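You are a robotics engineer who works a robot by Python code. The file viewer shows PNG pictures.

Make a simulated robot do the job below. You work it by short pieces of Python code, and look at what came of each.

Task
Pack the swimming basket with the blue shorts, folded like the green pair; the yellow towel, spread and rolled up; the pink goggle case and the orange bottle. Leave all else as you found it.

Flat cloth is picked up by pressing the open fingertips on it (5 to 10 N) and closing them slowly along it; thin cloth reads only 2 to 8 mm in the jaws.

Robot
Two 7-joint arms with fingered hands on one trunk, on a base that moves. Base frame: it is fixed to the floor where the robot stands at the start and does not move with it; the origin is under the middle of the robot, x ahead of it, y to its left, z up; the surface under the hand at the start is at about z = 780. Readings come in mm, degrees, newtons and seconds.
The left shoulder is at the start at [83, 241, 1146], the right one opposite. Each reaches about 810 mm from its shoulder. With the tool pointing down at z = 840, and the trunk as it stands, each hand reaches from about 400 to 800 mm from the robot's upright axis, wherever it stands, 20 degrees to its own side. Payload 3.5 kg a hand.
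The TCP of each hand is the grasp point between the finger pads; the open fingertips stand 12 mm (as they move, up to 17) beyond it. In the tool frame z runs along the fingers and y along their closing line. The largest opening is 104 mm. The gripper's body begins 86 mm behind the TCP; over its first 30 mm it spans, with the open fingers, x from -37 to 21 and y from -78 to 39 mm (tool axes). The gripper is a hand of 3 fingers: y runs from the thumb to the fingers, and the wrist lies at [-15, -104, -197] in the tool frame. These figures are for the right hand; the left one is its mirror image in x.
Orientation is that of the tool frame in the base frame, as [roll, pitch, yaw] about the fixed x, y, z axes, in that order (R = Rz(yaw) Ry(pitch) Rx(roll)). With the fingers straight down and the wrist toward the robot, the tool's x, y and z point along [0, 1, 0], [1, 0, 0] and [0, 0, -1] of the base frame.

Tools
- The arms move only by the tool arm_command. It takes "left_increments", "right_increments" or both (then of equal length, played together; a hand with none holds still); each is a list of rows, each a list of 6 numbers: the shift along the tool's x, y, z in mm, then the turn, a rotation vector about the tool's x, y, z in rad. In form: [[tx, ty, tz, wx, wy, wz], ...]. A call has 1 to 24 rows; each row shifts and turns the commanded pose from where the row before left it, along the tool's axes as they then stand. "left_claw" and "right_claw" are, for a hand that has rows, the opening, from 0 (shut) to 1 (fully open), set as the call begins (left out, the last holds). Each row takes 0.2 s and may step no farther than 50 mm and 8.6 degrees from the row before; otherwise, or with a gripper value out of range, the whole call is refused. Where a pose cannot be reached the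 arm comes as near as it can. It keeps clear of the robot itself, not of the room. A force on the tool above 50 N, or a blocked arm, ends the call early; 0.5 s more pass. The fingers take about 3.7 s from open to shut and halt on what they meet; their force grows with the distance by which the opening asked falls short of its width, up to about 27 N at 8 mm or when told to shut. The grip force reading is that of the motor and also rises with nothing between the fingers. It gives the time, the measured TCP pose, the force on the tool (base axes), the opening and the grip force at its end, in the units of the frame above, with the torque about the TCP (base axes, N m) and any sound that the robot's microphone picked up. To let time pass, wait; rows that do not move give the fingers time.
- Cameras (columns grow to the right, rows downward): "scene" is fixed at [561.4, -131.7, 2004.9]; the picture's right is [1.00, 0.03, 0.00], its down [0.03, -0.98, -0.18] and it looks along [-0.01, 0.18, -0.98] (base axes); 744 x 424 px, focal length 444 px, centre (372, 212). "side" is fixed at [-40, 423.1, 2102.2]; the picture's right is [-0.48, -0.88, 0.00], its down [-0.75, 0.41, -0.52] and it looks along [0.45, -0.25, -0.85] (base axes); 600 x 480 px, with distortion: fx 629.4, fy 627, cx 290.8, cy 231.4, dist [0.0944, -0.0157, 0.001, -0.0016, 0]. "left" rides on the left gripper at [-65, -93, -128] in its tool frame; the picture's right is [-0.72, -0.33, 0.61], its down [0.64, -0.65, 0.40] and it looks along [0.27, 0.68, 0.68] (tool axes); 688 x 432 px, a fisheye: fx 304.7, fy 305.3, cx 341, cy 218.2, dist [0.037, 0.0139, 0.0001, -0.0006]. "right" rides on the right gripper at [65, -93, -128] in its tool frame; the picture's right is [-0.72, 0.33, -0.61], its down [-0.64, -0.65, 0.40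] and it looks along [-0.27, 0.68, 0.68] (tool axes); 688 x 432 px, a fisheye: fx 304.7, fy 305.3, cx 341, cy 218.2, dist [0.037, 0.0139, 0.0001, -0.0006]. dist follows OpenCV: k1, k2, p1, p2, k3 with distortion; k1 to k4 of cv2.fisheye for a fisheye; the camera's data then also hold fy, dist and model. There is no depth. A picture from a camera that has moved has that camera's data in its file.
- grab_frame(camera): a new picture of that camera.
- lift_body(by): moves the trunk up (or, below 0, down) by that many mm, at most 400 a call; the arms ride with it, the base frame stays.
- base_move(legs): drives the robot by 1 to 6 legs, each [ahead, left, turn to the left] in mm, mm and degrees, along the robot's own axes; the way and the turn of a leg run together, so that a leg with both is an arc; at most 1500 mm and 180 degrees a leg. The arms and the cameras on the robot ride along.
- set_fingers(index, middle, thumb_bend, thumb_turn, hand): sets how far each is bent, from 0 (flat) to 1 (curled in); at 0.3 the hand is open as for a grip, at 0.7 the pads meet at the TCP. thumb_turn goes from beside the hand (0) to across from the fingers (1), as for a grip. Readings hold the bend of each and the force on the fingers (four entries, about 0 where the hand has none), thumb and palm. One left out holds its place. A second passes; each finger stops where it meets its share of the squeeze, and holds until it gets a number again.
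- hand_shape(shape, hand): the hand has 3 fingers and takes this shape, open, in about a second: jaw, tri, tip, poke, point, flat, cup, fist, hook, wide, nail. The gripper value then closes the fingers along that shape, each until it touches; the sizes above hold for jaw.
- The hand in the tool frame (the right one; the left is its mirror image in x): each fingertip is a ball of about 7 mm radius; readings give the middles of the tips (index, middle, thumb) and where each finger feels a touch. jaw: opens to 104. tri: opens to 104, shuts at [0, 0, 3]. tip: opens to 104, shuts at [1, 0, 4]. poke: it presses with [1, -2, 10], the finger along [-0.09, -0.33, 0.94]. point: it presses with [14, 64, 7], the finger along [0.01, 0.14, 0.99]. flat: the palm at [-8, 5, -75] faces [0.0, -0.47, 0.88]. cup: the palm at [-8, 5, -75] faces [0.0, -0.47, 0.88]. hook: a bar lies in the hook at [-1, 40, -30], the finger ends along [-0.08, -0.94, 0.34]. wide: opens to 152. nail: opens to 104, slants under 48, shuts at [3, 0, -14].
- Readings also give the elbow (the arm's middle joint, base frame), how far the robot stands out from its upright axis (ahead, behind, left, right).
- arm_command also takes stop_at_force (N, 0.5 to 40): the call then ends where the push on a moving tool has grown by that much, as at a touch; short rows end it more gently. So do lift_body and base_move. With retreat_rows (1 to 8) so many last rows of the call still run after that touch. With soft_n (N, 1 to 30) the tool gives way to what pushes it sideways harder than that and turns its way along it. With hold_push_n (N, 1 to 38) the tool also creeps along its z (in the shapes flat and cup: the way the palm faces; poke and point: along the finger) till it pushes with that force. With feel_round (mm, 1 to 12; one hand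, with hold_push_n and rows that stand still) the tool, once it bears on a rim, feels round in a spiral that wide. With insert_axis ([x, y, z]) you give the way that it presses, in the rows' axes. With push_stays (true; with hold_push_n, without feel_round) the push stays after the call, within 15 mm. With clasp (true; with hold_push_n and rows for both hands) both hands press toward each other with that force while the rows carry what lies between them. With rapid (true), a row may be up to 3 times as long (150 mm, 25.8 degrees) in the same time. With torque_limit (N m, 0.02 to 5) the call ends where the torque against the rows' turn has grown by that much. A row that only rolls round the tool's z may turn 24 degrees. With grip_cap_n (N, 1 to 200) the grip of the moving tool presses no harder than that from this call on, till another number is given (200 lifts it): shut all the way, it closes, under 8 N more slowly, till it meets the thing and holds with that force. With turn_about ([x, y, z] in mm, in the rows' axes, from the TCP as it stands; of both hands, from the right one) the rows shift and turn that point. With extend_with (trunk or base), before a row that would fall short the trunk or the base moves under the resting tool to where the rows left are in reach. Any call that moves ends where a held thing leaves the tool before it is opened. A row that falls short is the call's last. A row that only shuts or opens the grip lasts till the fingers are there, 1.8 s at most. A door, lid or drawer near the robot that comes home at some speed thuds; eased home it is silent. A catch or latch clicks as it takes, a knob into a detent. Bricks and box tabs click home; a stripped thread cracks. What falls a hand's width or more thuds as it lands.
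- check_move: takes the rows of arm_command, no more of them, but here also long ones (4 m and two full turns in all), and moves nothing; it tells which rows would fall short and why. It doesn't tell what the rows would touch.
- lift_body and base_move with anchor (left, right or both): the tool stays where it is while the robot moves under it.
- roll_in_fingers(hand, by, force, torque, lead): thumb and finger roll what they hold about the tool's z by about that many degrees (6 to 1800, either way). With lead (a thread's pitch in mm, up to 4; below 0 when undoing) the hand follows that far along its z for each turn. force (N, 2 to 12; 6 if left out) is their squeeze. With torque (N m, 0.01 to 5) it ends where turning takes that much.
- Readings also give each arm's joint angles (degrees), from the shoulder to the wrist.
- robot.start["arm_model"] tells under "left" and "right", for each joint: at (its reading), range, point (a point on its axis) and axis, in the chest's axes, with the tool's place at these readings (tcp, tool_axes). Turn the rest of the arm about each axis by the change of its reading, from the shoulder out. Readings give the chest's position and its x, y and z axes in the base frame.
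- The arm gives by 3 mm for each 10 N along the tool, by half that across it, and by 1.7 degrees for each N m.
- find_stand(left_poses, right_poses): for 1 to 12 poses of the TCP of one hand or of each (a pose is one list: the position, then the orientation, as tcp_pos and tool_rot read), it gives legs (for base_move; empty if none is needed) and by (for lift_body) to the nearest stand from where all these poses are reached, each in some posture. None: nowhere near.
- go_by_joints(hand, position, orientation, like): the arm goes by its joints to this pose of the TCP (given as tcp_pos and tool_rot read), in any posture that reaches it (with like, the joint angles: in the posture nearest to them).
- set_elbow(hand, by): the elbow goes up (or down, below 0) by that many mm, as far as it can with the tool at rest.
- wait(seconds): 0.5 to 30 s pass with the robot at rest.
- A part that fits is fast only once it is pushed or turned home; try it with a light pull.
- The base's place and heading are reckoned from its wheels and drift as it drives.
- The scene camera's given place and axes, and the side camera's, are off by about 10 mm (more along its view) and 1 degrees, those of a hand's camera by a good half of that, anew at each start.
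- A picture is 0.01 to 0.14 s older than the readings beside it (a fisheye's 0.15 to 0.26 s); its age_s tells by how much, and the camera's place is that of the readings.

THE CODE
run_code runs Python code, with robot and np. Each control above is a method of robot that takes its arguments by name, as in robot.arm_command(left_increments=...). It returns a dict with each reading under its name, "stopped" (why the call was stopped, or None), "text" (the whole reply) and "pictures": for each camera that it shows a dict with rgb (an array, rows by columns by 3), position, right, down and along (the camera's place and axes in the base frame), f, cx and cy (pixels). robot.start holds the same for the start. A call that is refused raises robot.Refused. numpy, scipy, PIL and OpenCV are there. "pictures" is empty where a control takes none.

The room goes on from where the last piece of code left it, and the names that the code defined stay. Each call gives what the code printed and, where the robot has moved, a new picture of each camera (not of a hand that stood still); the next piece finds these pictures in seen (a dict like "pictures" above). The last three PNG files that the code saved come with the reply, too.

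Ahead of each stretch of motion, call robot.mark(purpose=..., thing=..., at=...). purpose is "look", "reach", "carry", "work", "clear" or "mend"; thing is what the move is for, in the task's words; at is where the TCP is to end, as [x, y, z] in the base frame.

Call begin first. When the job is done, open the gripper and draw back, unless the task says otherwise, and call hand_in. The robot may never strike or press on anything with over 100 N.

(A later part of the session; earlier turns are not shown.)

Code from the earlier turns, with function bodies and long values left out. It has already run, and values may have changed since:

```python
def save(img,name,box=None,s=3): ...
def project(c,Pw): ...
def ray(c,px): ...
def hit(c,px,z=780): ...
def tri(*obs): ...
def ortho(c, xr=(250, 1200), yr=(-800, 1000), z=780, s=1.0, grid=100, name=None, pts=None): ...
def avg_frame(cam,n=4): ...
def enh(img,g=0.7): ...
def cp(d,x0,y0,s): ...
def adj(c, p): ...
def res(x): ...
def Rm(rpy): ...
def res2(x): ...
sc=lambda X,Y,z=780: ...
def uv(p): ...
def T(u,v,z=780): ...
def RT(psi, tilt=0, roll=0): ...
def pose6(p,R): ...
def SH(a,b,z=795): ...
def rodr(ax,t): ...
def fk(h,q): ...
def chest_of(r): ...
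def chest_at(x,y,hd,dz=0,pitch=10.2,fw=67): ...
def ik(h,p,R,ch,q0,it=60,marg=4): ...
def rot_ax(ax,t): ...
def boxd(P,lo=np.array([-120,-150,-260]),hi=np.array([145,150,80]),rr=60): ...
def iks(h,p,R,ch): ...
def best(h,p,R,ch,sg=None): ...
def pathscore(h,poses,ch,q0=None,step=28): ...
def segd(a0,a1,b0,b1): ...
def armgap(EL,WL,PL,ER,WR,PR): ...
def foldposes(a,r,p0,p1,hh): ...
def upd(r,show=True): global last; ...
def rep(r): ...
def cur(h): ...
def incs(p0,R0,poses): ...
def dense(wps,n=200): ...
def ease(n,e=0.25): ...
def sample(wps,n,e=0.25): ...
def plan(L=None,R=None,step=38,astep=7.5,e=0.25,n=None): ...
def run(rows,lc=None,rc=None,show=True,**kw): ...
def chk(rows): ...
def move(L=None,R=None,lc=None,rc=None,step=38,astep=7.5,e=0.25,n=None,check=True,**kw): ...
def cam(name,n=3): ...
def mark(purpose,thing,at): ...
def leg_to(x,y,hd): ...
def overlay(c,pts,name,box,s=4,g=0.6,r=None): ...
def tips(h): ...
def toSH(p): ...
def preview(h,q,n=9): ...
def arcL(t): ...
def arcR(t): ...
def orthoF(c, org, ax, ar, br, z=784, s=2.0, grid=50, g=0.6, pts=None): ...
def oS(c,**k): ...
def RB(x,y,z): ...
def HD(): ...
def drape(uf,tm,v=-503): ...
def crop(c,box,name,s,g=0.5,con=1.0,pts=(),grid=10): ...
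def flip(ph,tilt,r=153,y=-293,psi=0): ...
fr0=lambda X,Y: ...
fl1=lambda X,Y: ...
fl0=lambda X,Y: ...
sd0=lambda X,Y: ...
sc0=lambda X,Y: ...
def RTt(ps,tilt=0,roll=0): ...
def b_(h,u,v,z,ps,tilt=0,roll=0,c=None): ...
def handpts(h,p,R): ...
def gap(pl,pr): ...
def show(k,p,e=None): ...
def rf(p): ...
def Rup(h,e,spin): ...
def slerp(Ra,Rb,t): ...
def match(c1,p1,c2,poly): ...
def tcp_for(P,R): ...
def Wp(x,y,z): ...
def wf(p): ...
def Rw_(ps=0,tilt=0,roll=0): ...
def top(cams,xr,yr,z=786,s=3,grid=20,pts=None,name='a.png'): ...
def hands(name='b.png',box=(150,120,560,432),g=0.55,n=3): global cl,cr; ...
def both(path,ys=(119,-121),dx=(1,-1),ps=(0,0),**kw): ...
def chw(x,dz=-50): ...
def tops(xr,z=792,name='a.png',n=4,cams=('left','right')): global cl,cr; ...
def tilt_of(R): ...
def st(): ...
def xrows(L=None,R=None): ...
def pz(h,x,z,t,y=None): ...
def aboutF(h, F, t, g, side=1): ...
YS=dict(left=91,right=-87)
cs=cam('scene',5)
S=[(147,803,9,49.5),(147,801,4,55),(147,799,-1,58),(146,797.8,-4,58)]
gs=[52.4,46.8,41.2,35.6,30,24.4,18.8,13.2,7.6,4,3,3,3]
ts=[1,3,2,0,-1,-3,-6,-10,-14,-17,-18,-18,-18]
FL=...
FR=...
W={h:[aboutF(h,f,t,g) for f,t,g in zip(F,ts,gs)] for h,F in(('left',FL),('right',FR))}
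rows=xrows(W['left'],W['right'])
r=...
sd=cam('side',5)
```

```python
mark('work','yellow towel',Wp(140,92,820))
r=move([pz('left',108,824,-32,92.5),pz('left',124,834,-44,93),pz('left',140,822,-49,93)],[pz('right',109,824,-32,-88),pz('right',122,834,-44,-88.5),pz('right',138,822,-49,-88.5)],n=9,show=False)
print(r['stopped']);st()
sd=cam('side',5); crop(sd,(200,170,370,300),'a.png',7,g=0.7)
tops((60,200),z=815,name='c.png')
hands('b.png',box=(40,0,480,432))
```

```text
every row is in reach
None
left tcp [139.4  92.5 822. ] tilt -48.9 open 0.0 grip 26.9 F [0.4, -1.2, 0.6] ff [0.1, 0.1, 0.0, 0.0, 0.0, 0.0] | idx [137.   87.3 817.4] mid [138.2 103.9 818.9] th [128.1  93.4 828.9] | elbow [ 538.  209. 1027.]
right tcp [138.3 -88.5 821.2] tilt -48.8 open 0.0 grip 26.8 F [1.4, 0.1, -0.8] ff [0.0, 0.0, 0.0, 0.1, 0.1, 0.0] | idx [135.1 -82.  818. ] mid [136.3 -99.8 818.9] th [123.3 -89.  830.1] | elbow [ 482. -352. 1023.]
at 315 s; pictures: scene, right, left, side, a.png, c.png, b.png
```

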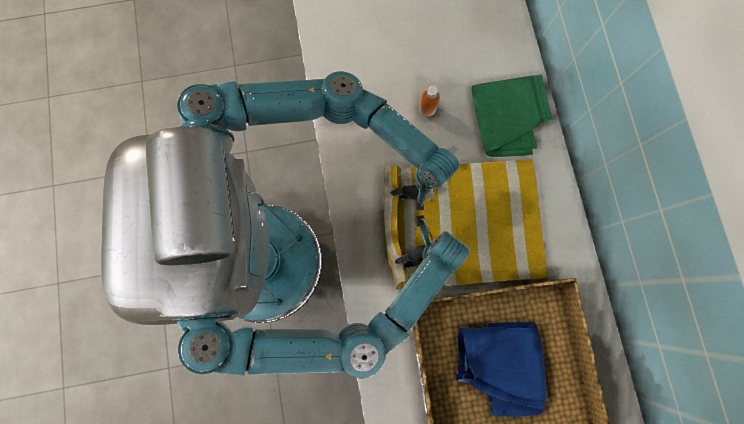

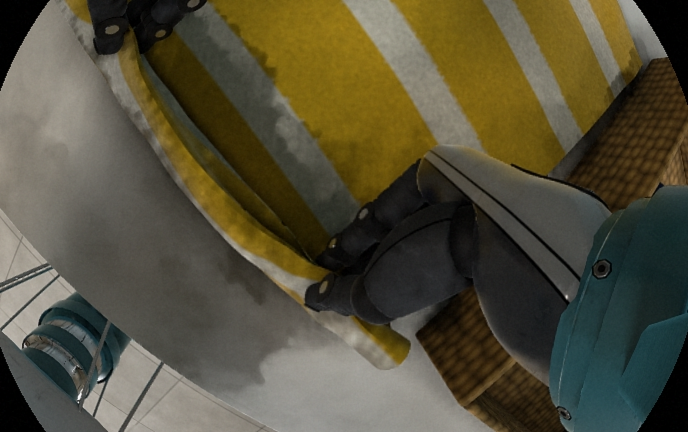

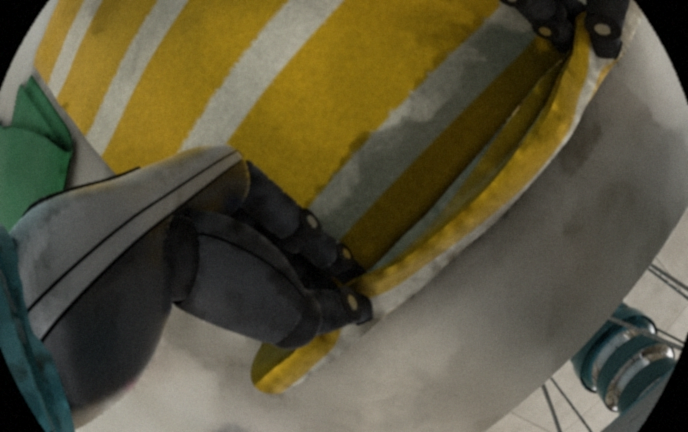

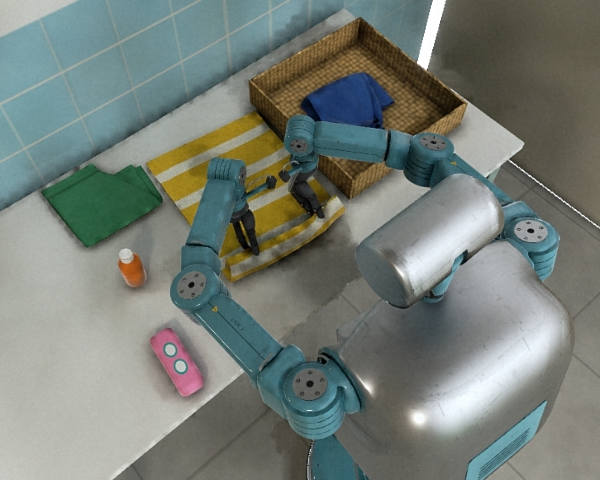

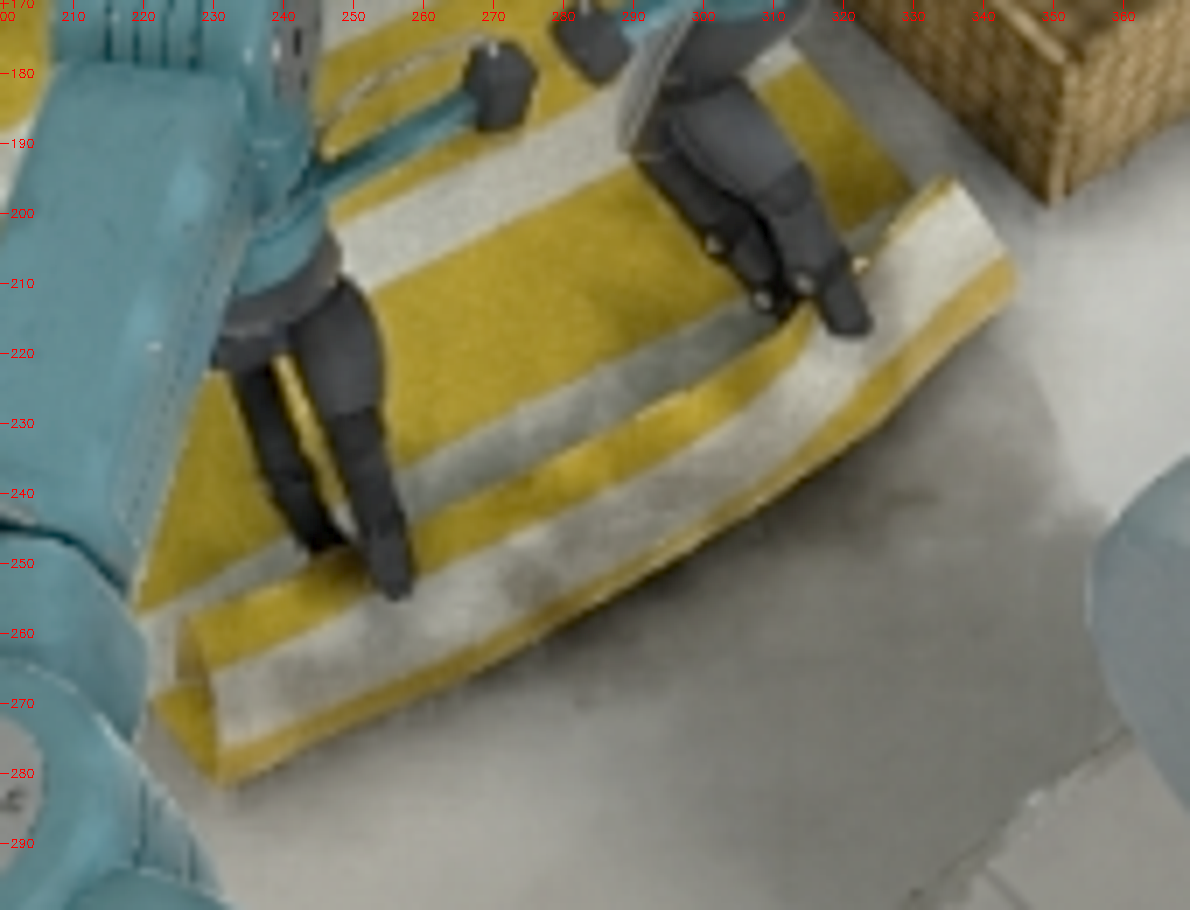

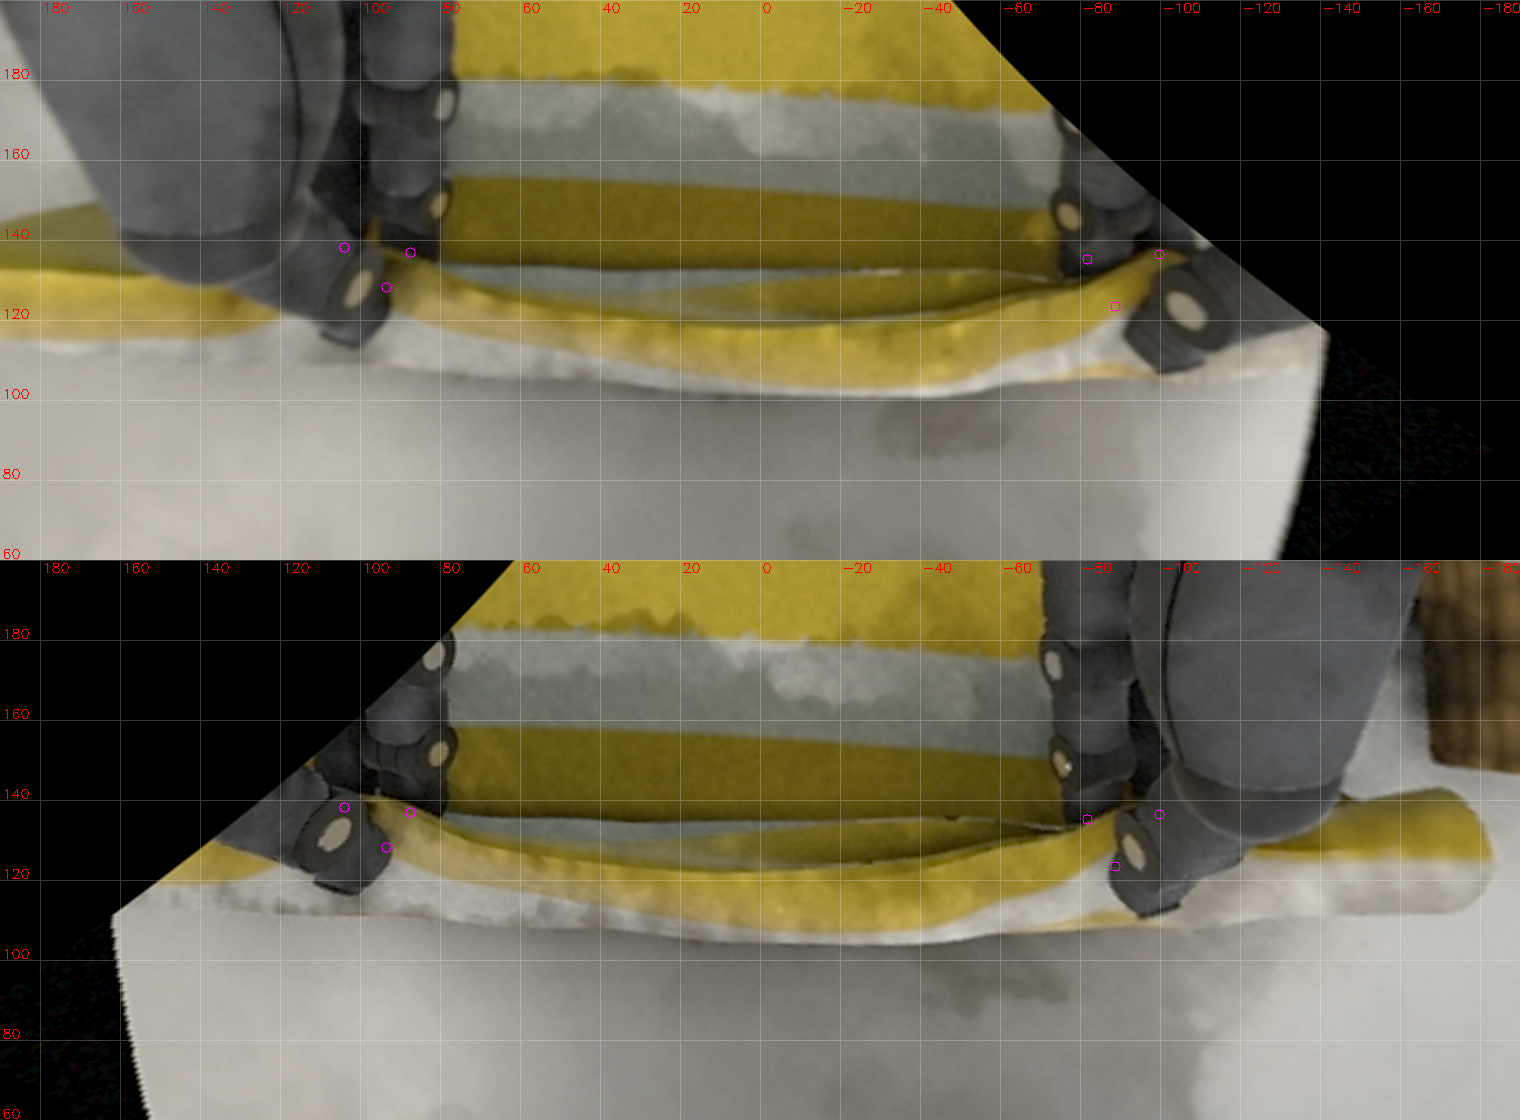

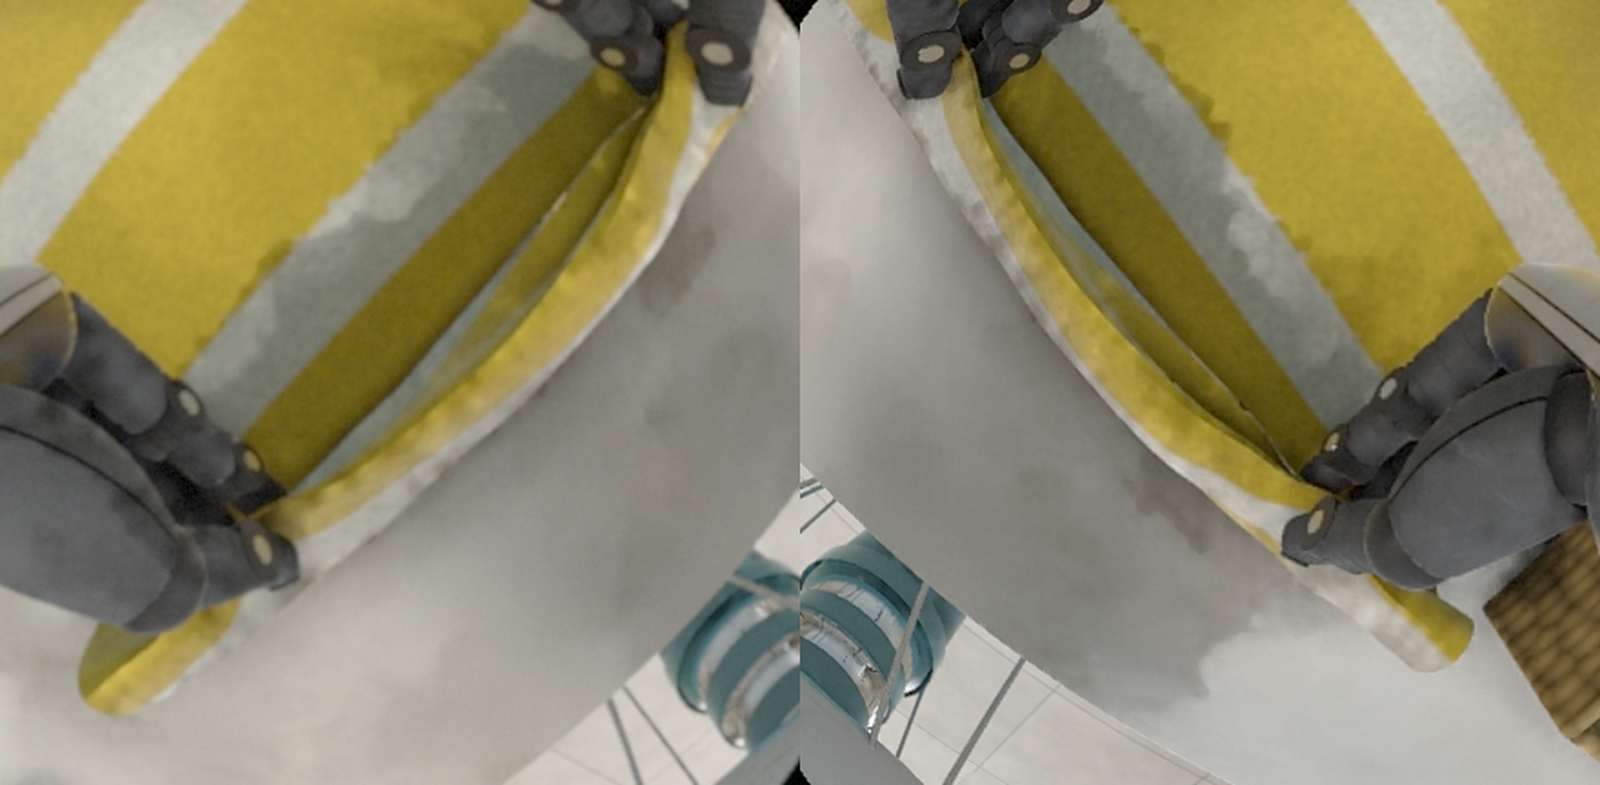

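```python
r=move([pz('left',153,818,-50,93.3),pz('left',162,809,-50,93.3)],[pz('right',150,818,-50,-89.3),pz('right',158,809,-50,-89.3)],n=5,show=False)
print(r['stopped']);st()
sd=cam('side',5); crop(sd,(200,170,370,300),'a.png',7,g=0.7)
tops((80,220),z=805,name='c.png')
hands('b.png',box=(40,0,480,432))
```

```text
every row is in reach
None
left tcp [162.3  93.6 809.2] tilt -49.9 open 0.0 grip 27.0 F [0.5, -2.0, 0.8] ff [0.0, 0.0, 0.1, 0.1, 0.1, 0.0] | idx [159.8  88.4 804.6] mid [161.  105.  806.2] th [151.1  94.5 816.3] | elbow [ 537.  179. 1029.]
right tcp [157.6 -88.8 809.3] tilt -50.2 open 0.0 grip 27.0 F [1.5, 1.7, -0.7] ff [0.0, 0.0, 0.1, 0.0, 0.0, 0.0] | idx [154.3 -82.4 806.1] mid [ 155.6 -100.2  807.1] th [142.8 -89.3 818.5] | elbow [ 488. -326. 1026.]
at 316 s; pictures: scene, right, left, side, a.png, c.png, b.png
```

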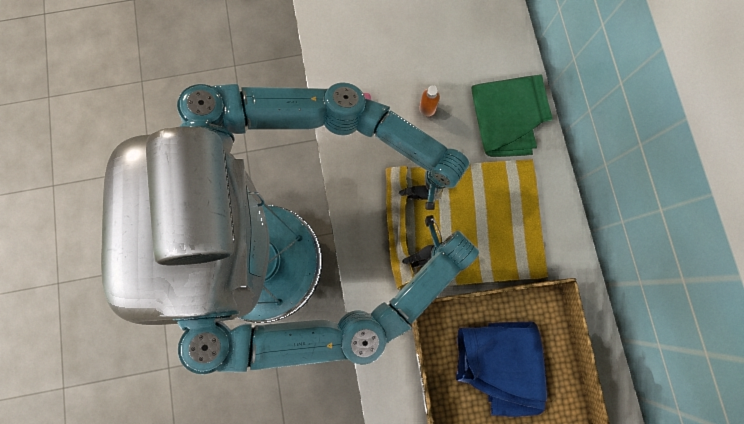

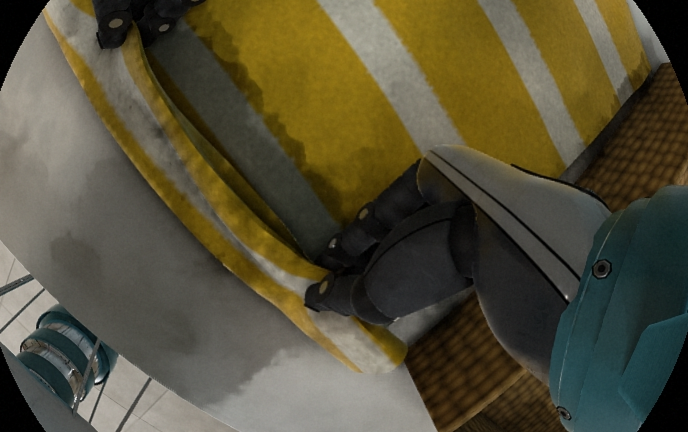

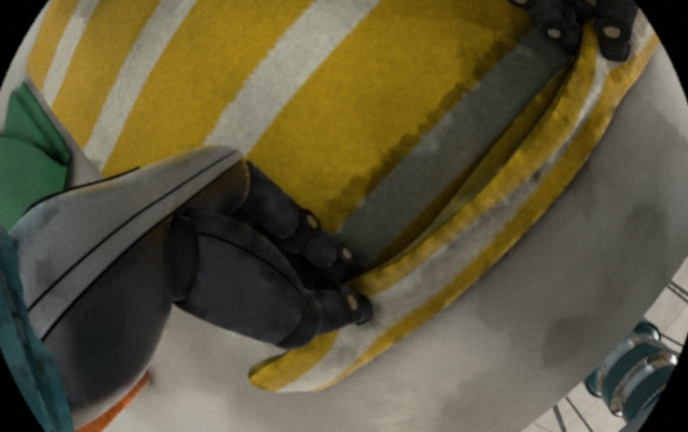

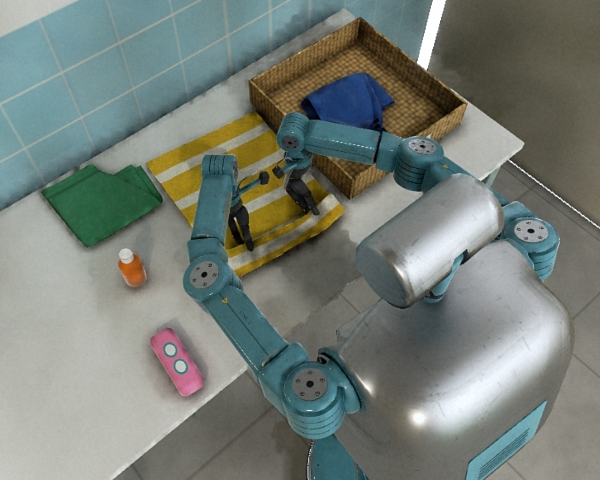

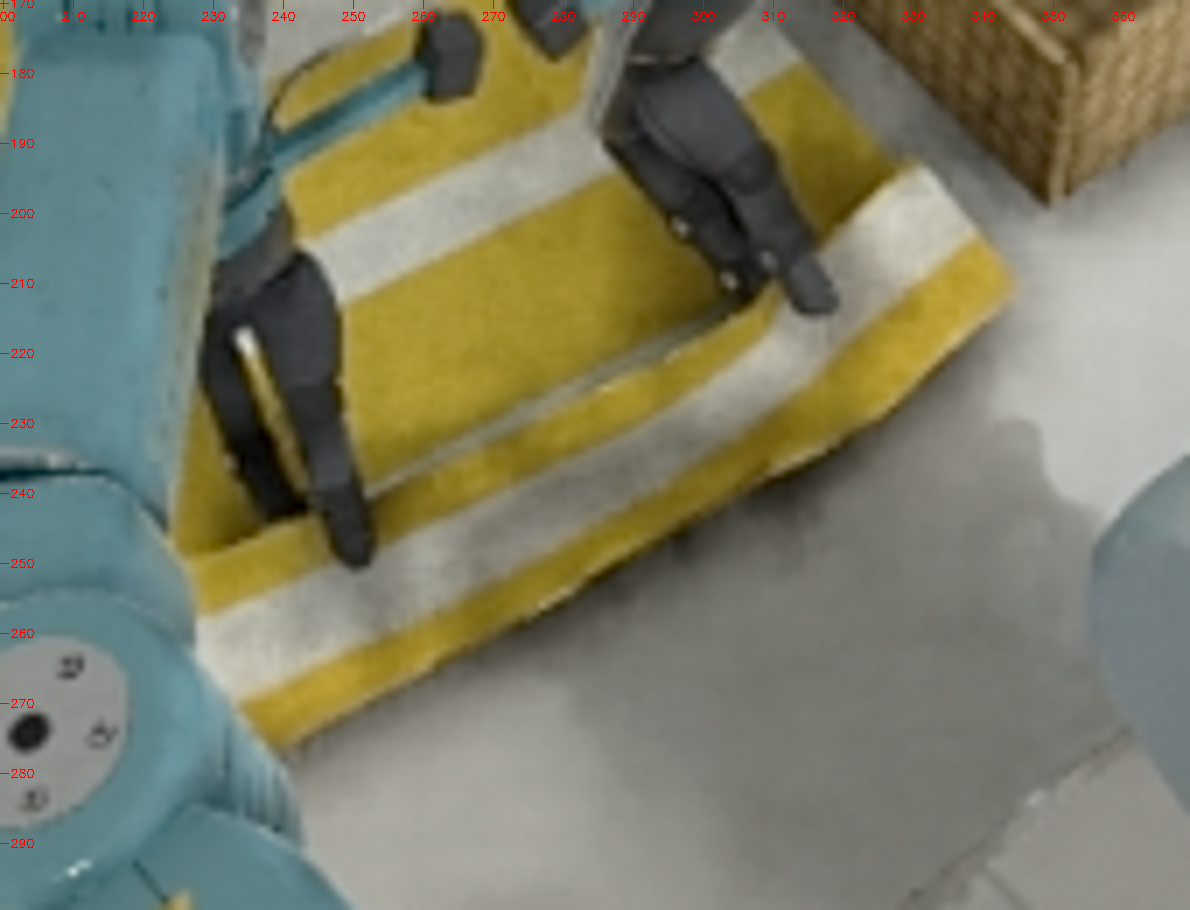

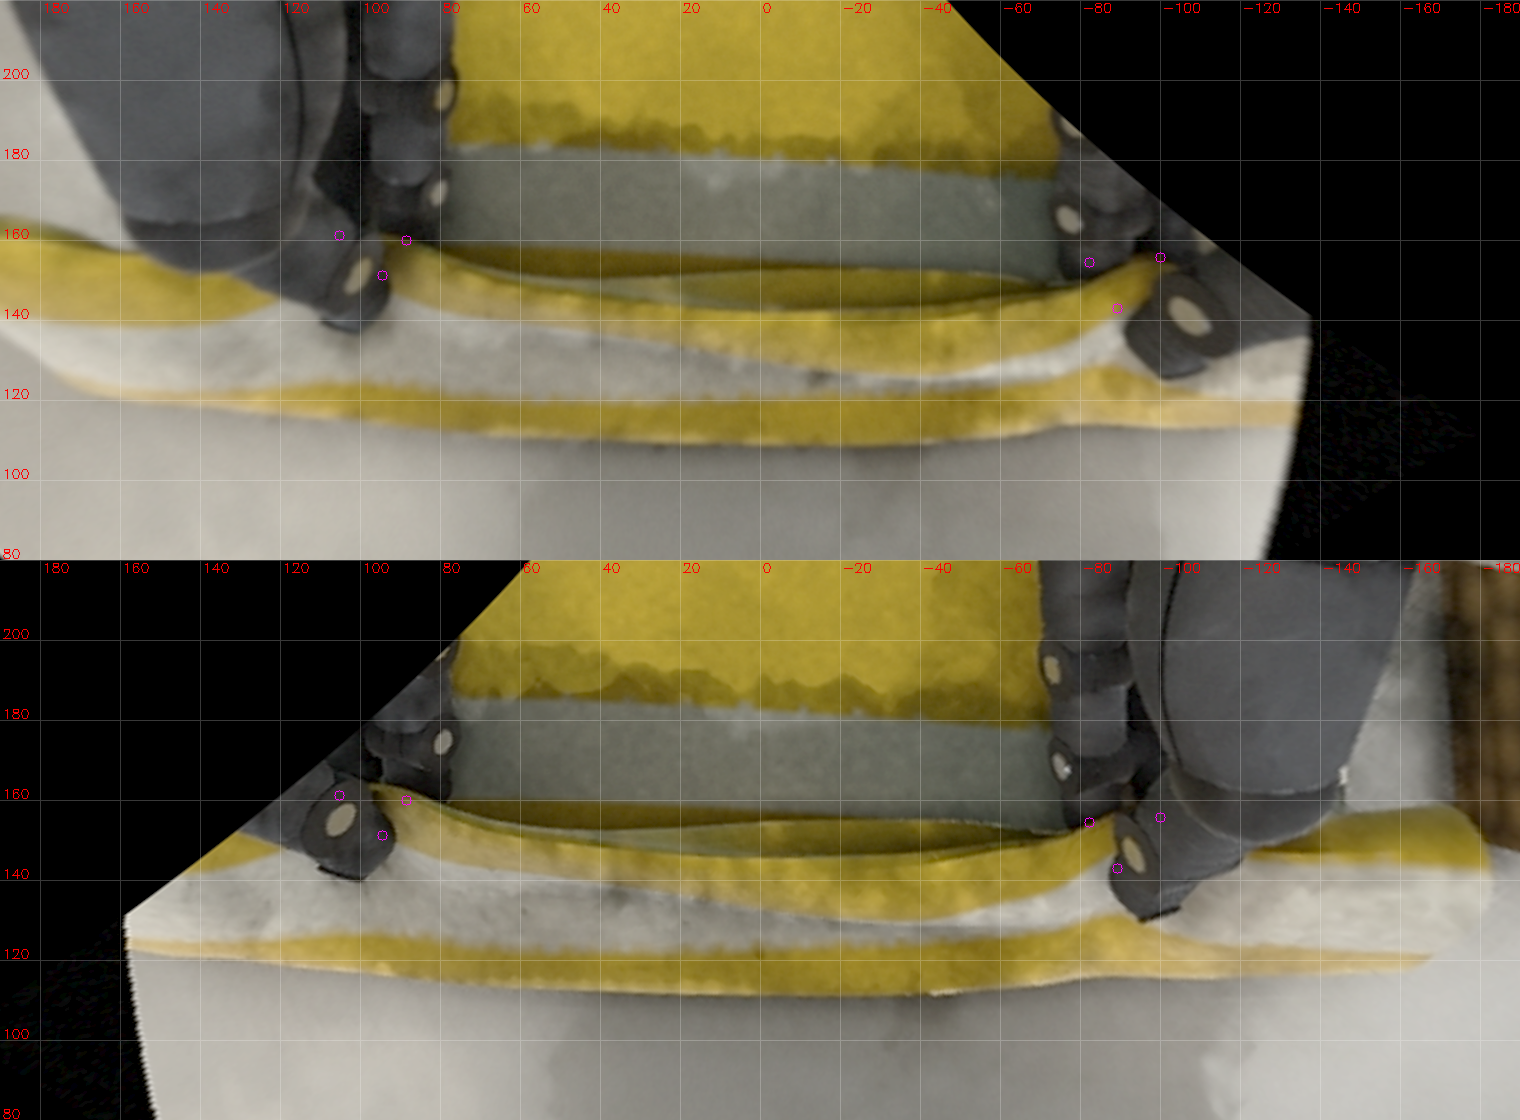

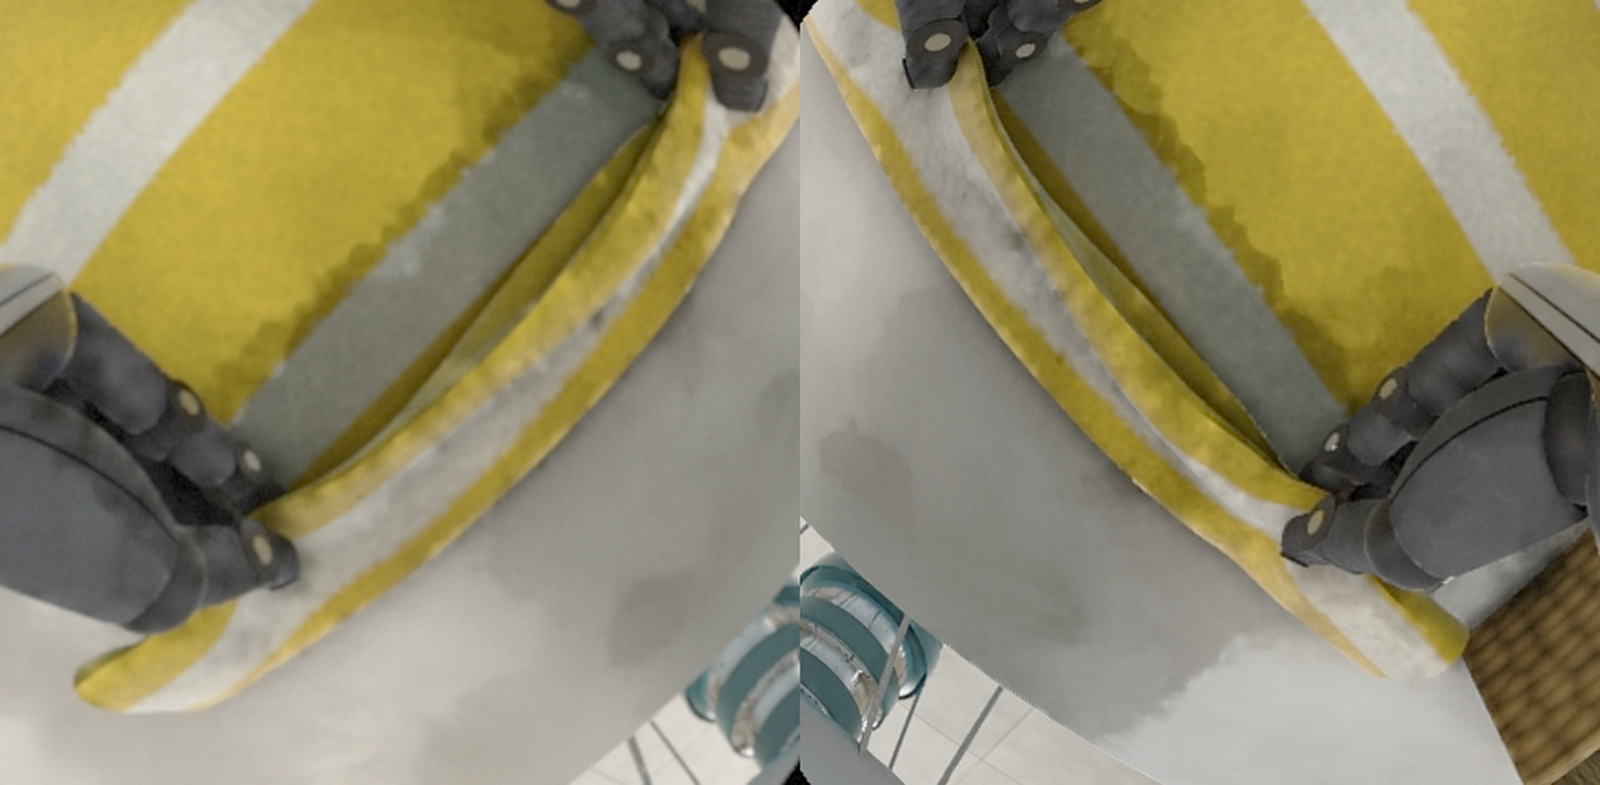

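```python
r=move([pz('left',145,808,-50,93.3)],[pz('right',143,808,-50,-88.6)],n=4,show=False)
st()
sd=cam('side',5); crop(sd,(200,170,370,300),'a.png',7,g=0.7)
tops((70,210),z=805,name='c.png')
hands('b.png',box=(40,0,480,432))
```

```text
every row is in reach
left tcp [145.3  93.4 807.6] tilt -49.8 open 0.0 grip 27.0 F [1.1, -1.4, 0.9] ff [0.0, 0.0, 0.0, 0.0, 0.0, 0.0] | idx [142.9  88.2 803. ] mid [144.1 104.8 804.6] th [134.2  94.2 814.6] | elbow [ 536.  198. 1021.]
right tcp [143.  -89.  808.4] tilt -49.8 open 0.0 grip 27.2 F [1.3, 1.8, -0.9] ff [0.1, 0.1, 0.1, 0.0, 0.0, 0.0] | idx [139.7 -82.5 805.3] mid [ 140.9 -100.3  806.1] th [128.1 -89.5 817.5] | elbow [ 483. -343. 1018.]
at 317 s; pictures: scene, right, left, side, a.png, c.png, b.png
```

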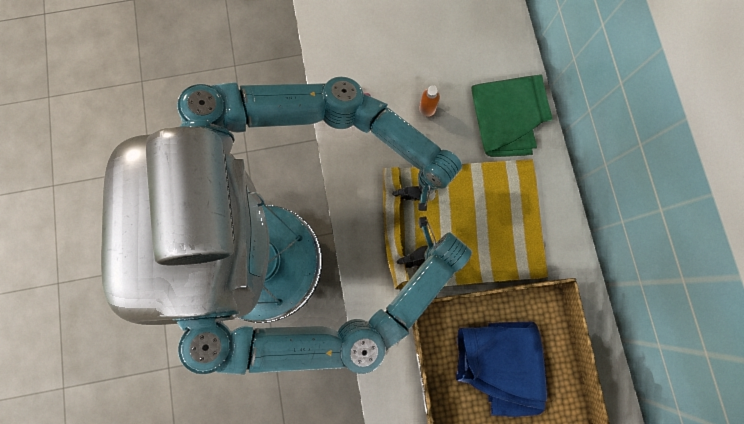

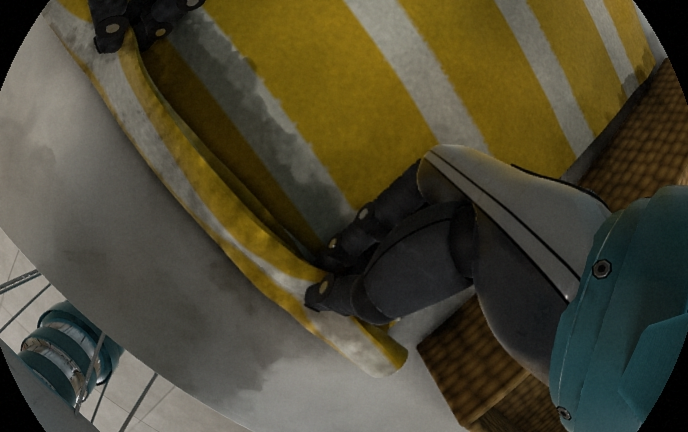

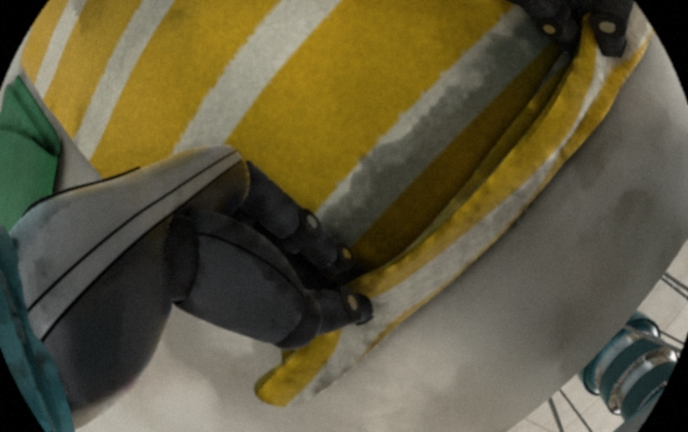

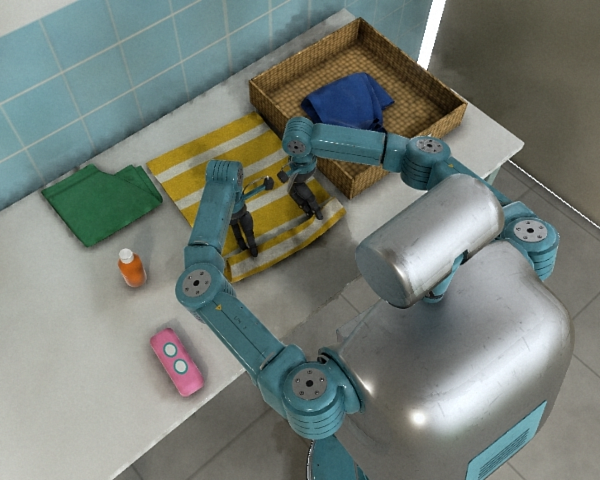

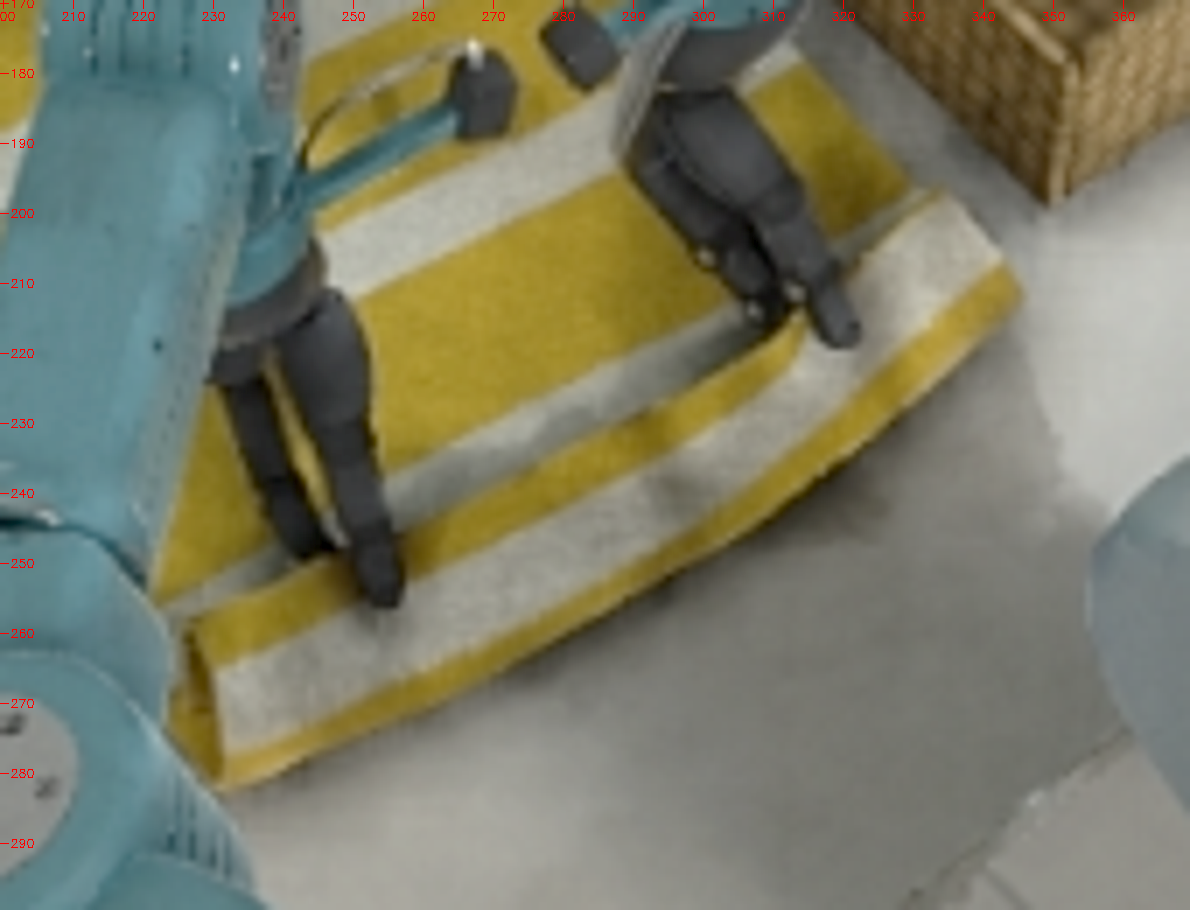

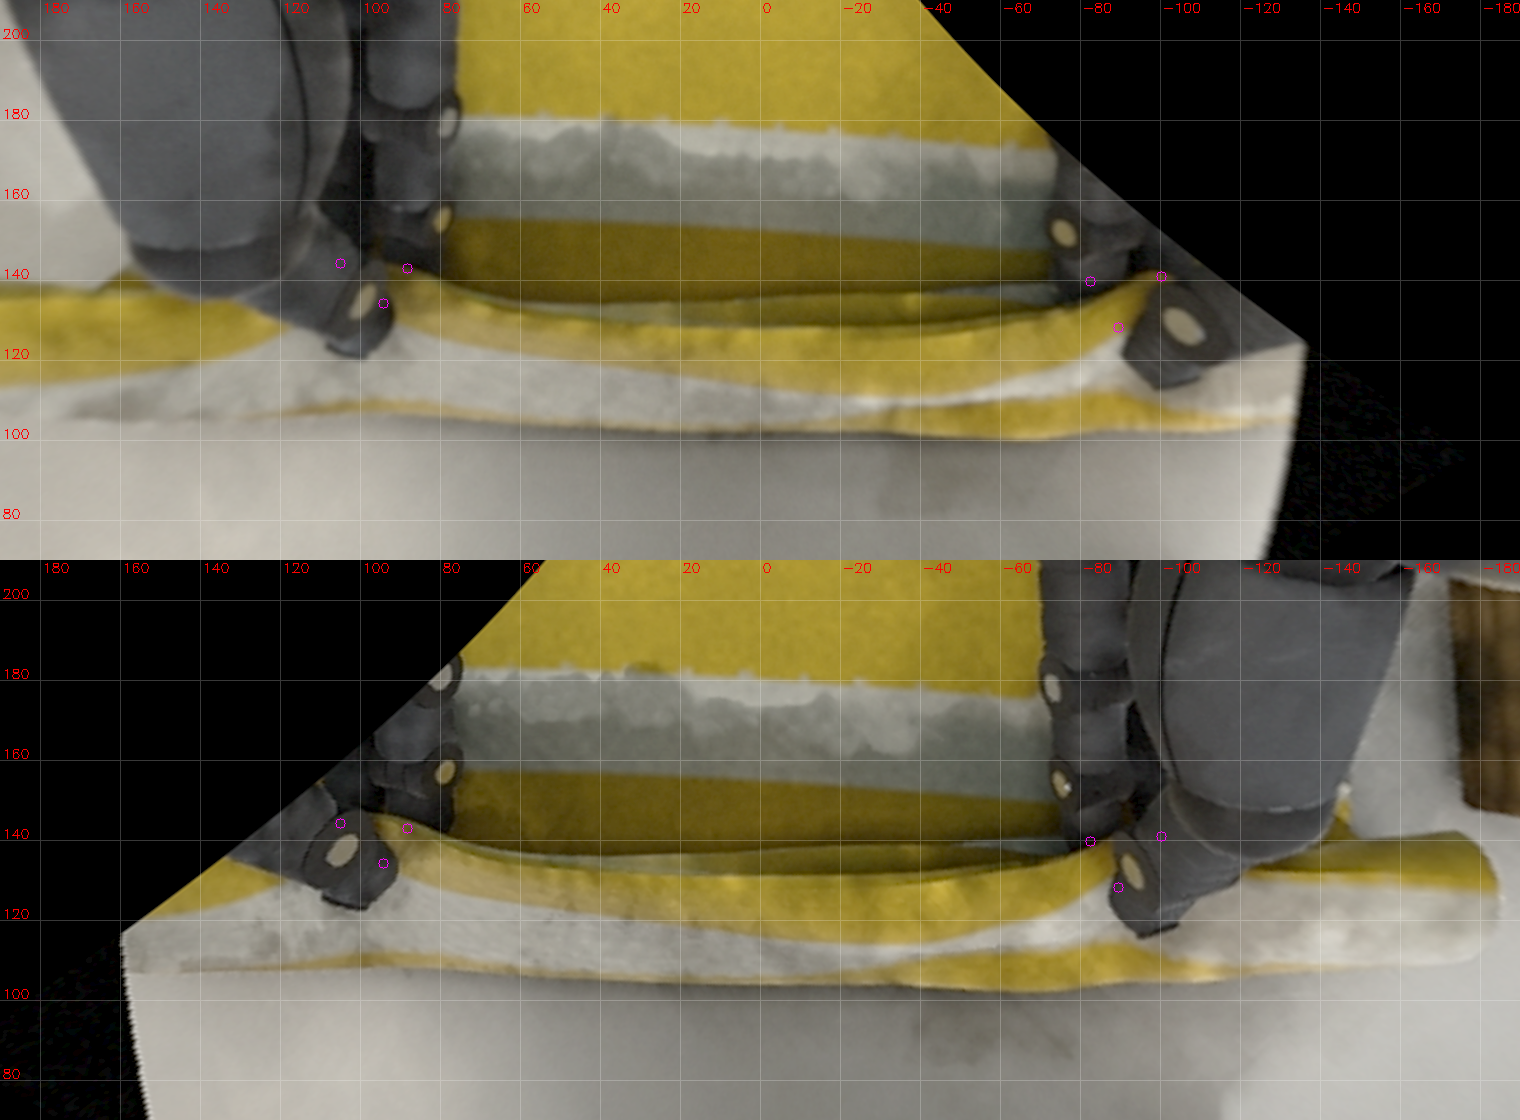

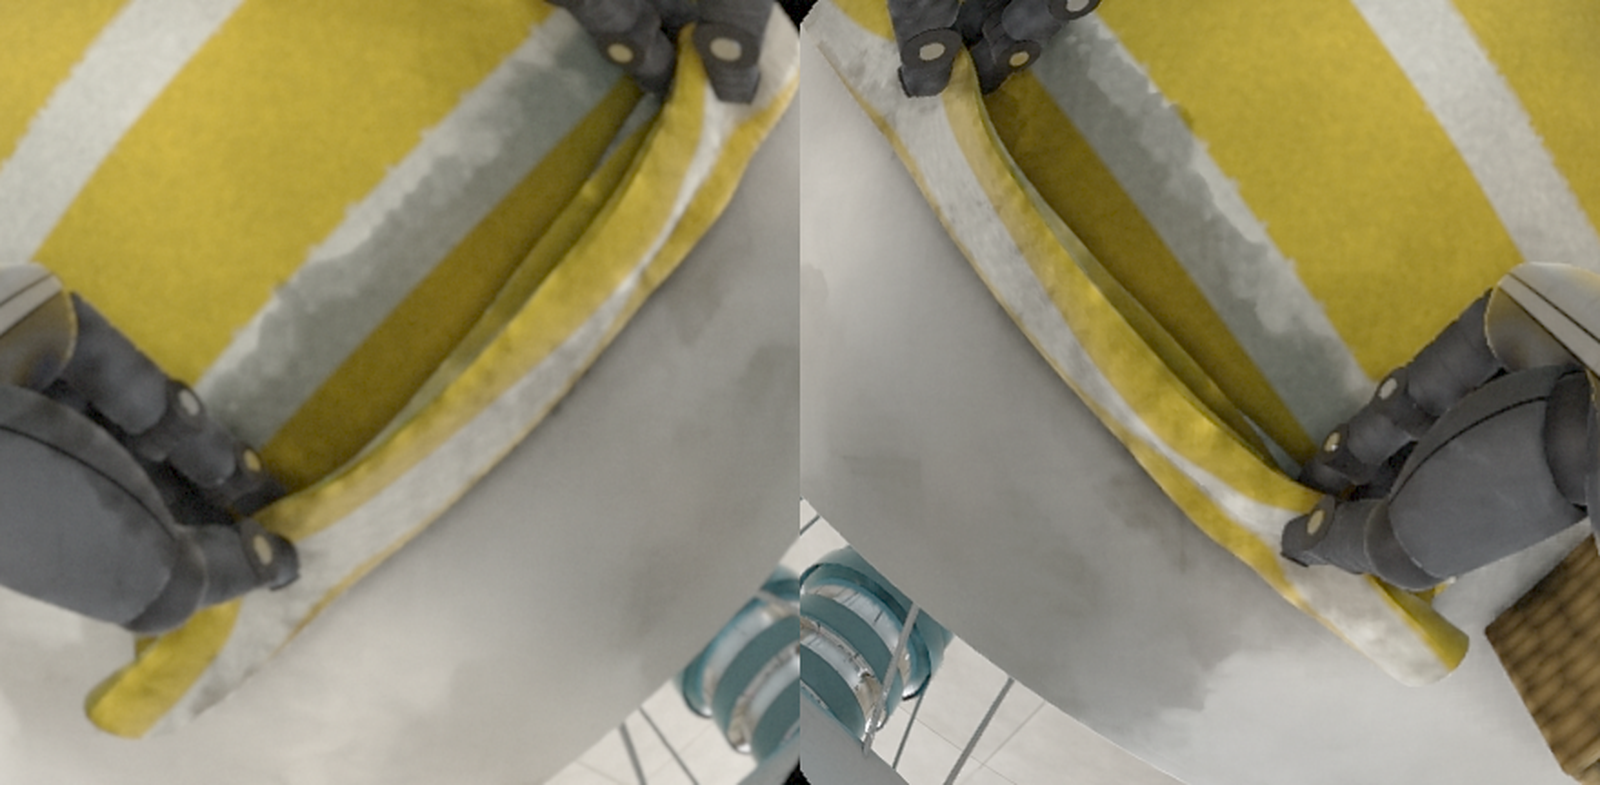

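```python
Tb={h:wf(tips(h)[2])[[0,2]] for h in YS}; print(Tb)
YS=dict(left=93,right=-88.5)
# rows 1-3: open in place; then about the thumb
S0=[(-50,0),(-49,0),(-47,1)]
seq=[(-41,15,4,819),(-33,20.5,9,818.5),(-25,26,14,817),(-17,31.5,19,814.5),(-9,37,23,811),(-3,42,26,808),(0,46,27,806)]
W={}
for h in YS:
    p=wf(cur(h)[0])
    W[h]=[pz(h,p[0]+d,808.5+d,t) for t,d in S0]+[aboutF(h,(Tb[h][0]+3+dx+(0 if h=='left' else 2),z),t,g,-1) for t,g,dx,z in seq]
print([wf(p) for p,R in W['right']])
rows=xrows(W['left'],W['right'])
if chk(rows): r=run(rows,46/104,46/104,show=False)
print(r['stopped']); st()
cs=cam('scene',5)
top([cs],(70,280),(-200,200),z=800,s=3.5,grid=20,name='a.png',pts=tips('left')+tips('right'))
tops((90,250),z=800,name='c.png')
hands('b.png',box=(40,0,480,432))
```

```text
{'left': array([134.2, 814.6]), 'right': array([128.1, 817.5])}
[array([143. , -88.5, 808.5]), array([143. , -88.5, 808.5]), array([144. , -88.5, 809.5]), array([150.3, -88.5, 811.8]), array([158.5, -88.5, 811.7]), array([166.7, -88.5, 811.4]), array([174.9, -88.5, 810.9]), array([181.8, -88.5, 810.2]), array([187.3, -88.5, 809.8]), array([190.1, -88.5, 809.3])]
every row is in reach
None
left tcp [193.7  92.9 809.5] tilt -0.5 open 38.4 grip 2.3 F [0.0, 0.5, -0.1] ff [0.0, 0.0, 0.1, 0.1, 0.0, 0.1] | idx [217.4  84.  806. ] mid [223.2 100.  806.7] th [171.5  96.1 807.2] | elbow [ 510.  304. 1004.]
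right tcp [190.7 -88.7 809.4] tilt -0.2 open 38.8 grip 3.3 F [-0.6, 0.5, 0.8] ff [0.1, 0.0, 0.0, 0.0, 0.1, 0.0] | idx [212.6 -79.2 806.2] mid [220.9 -95.9 805.6] th [170.9 -90.2 808.4] | elbow [ 437. -442. 1004.]
at 320 s; pictures: scene, right, left, side, a.png, c.png, b.png
```

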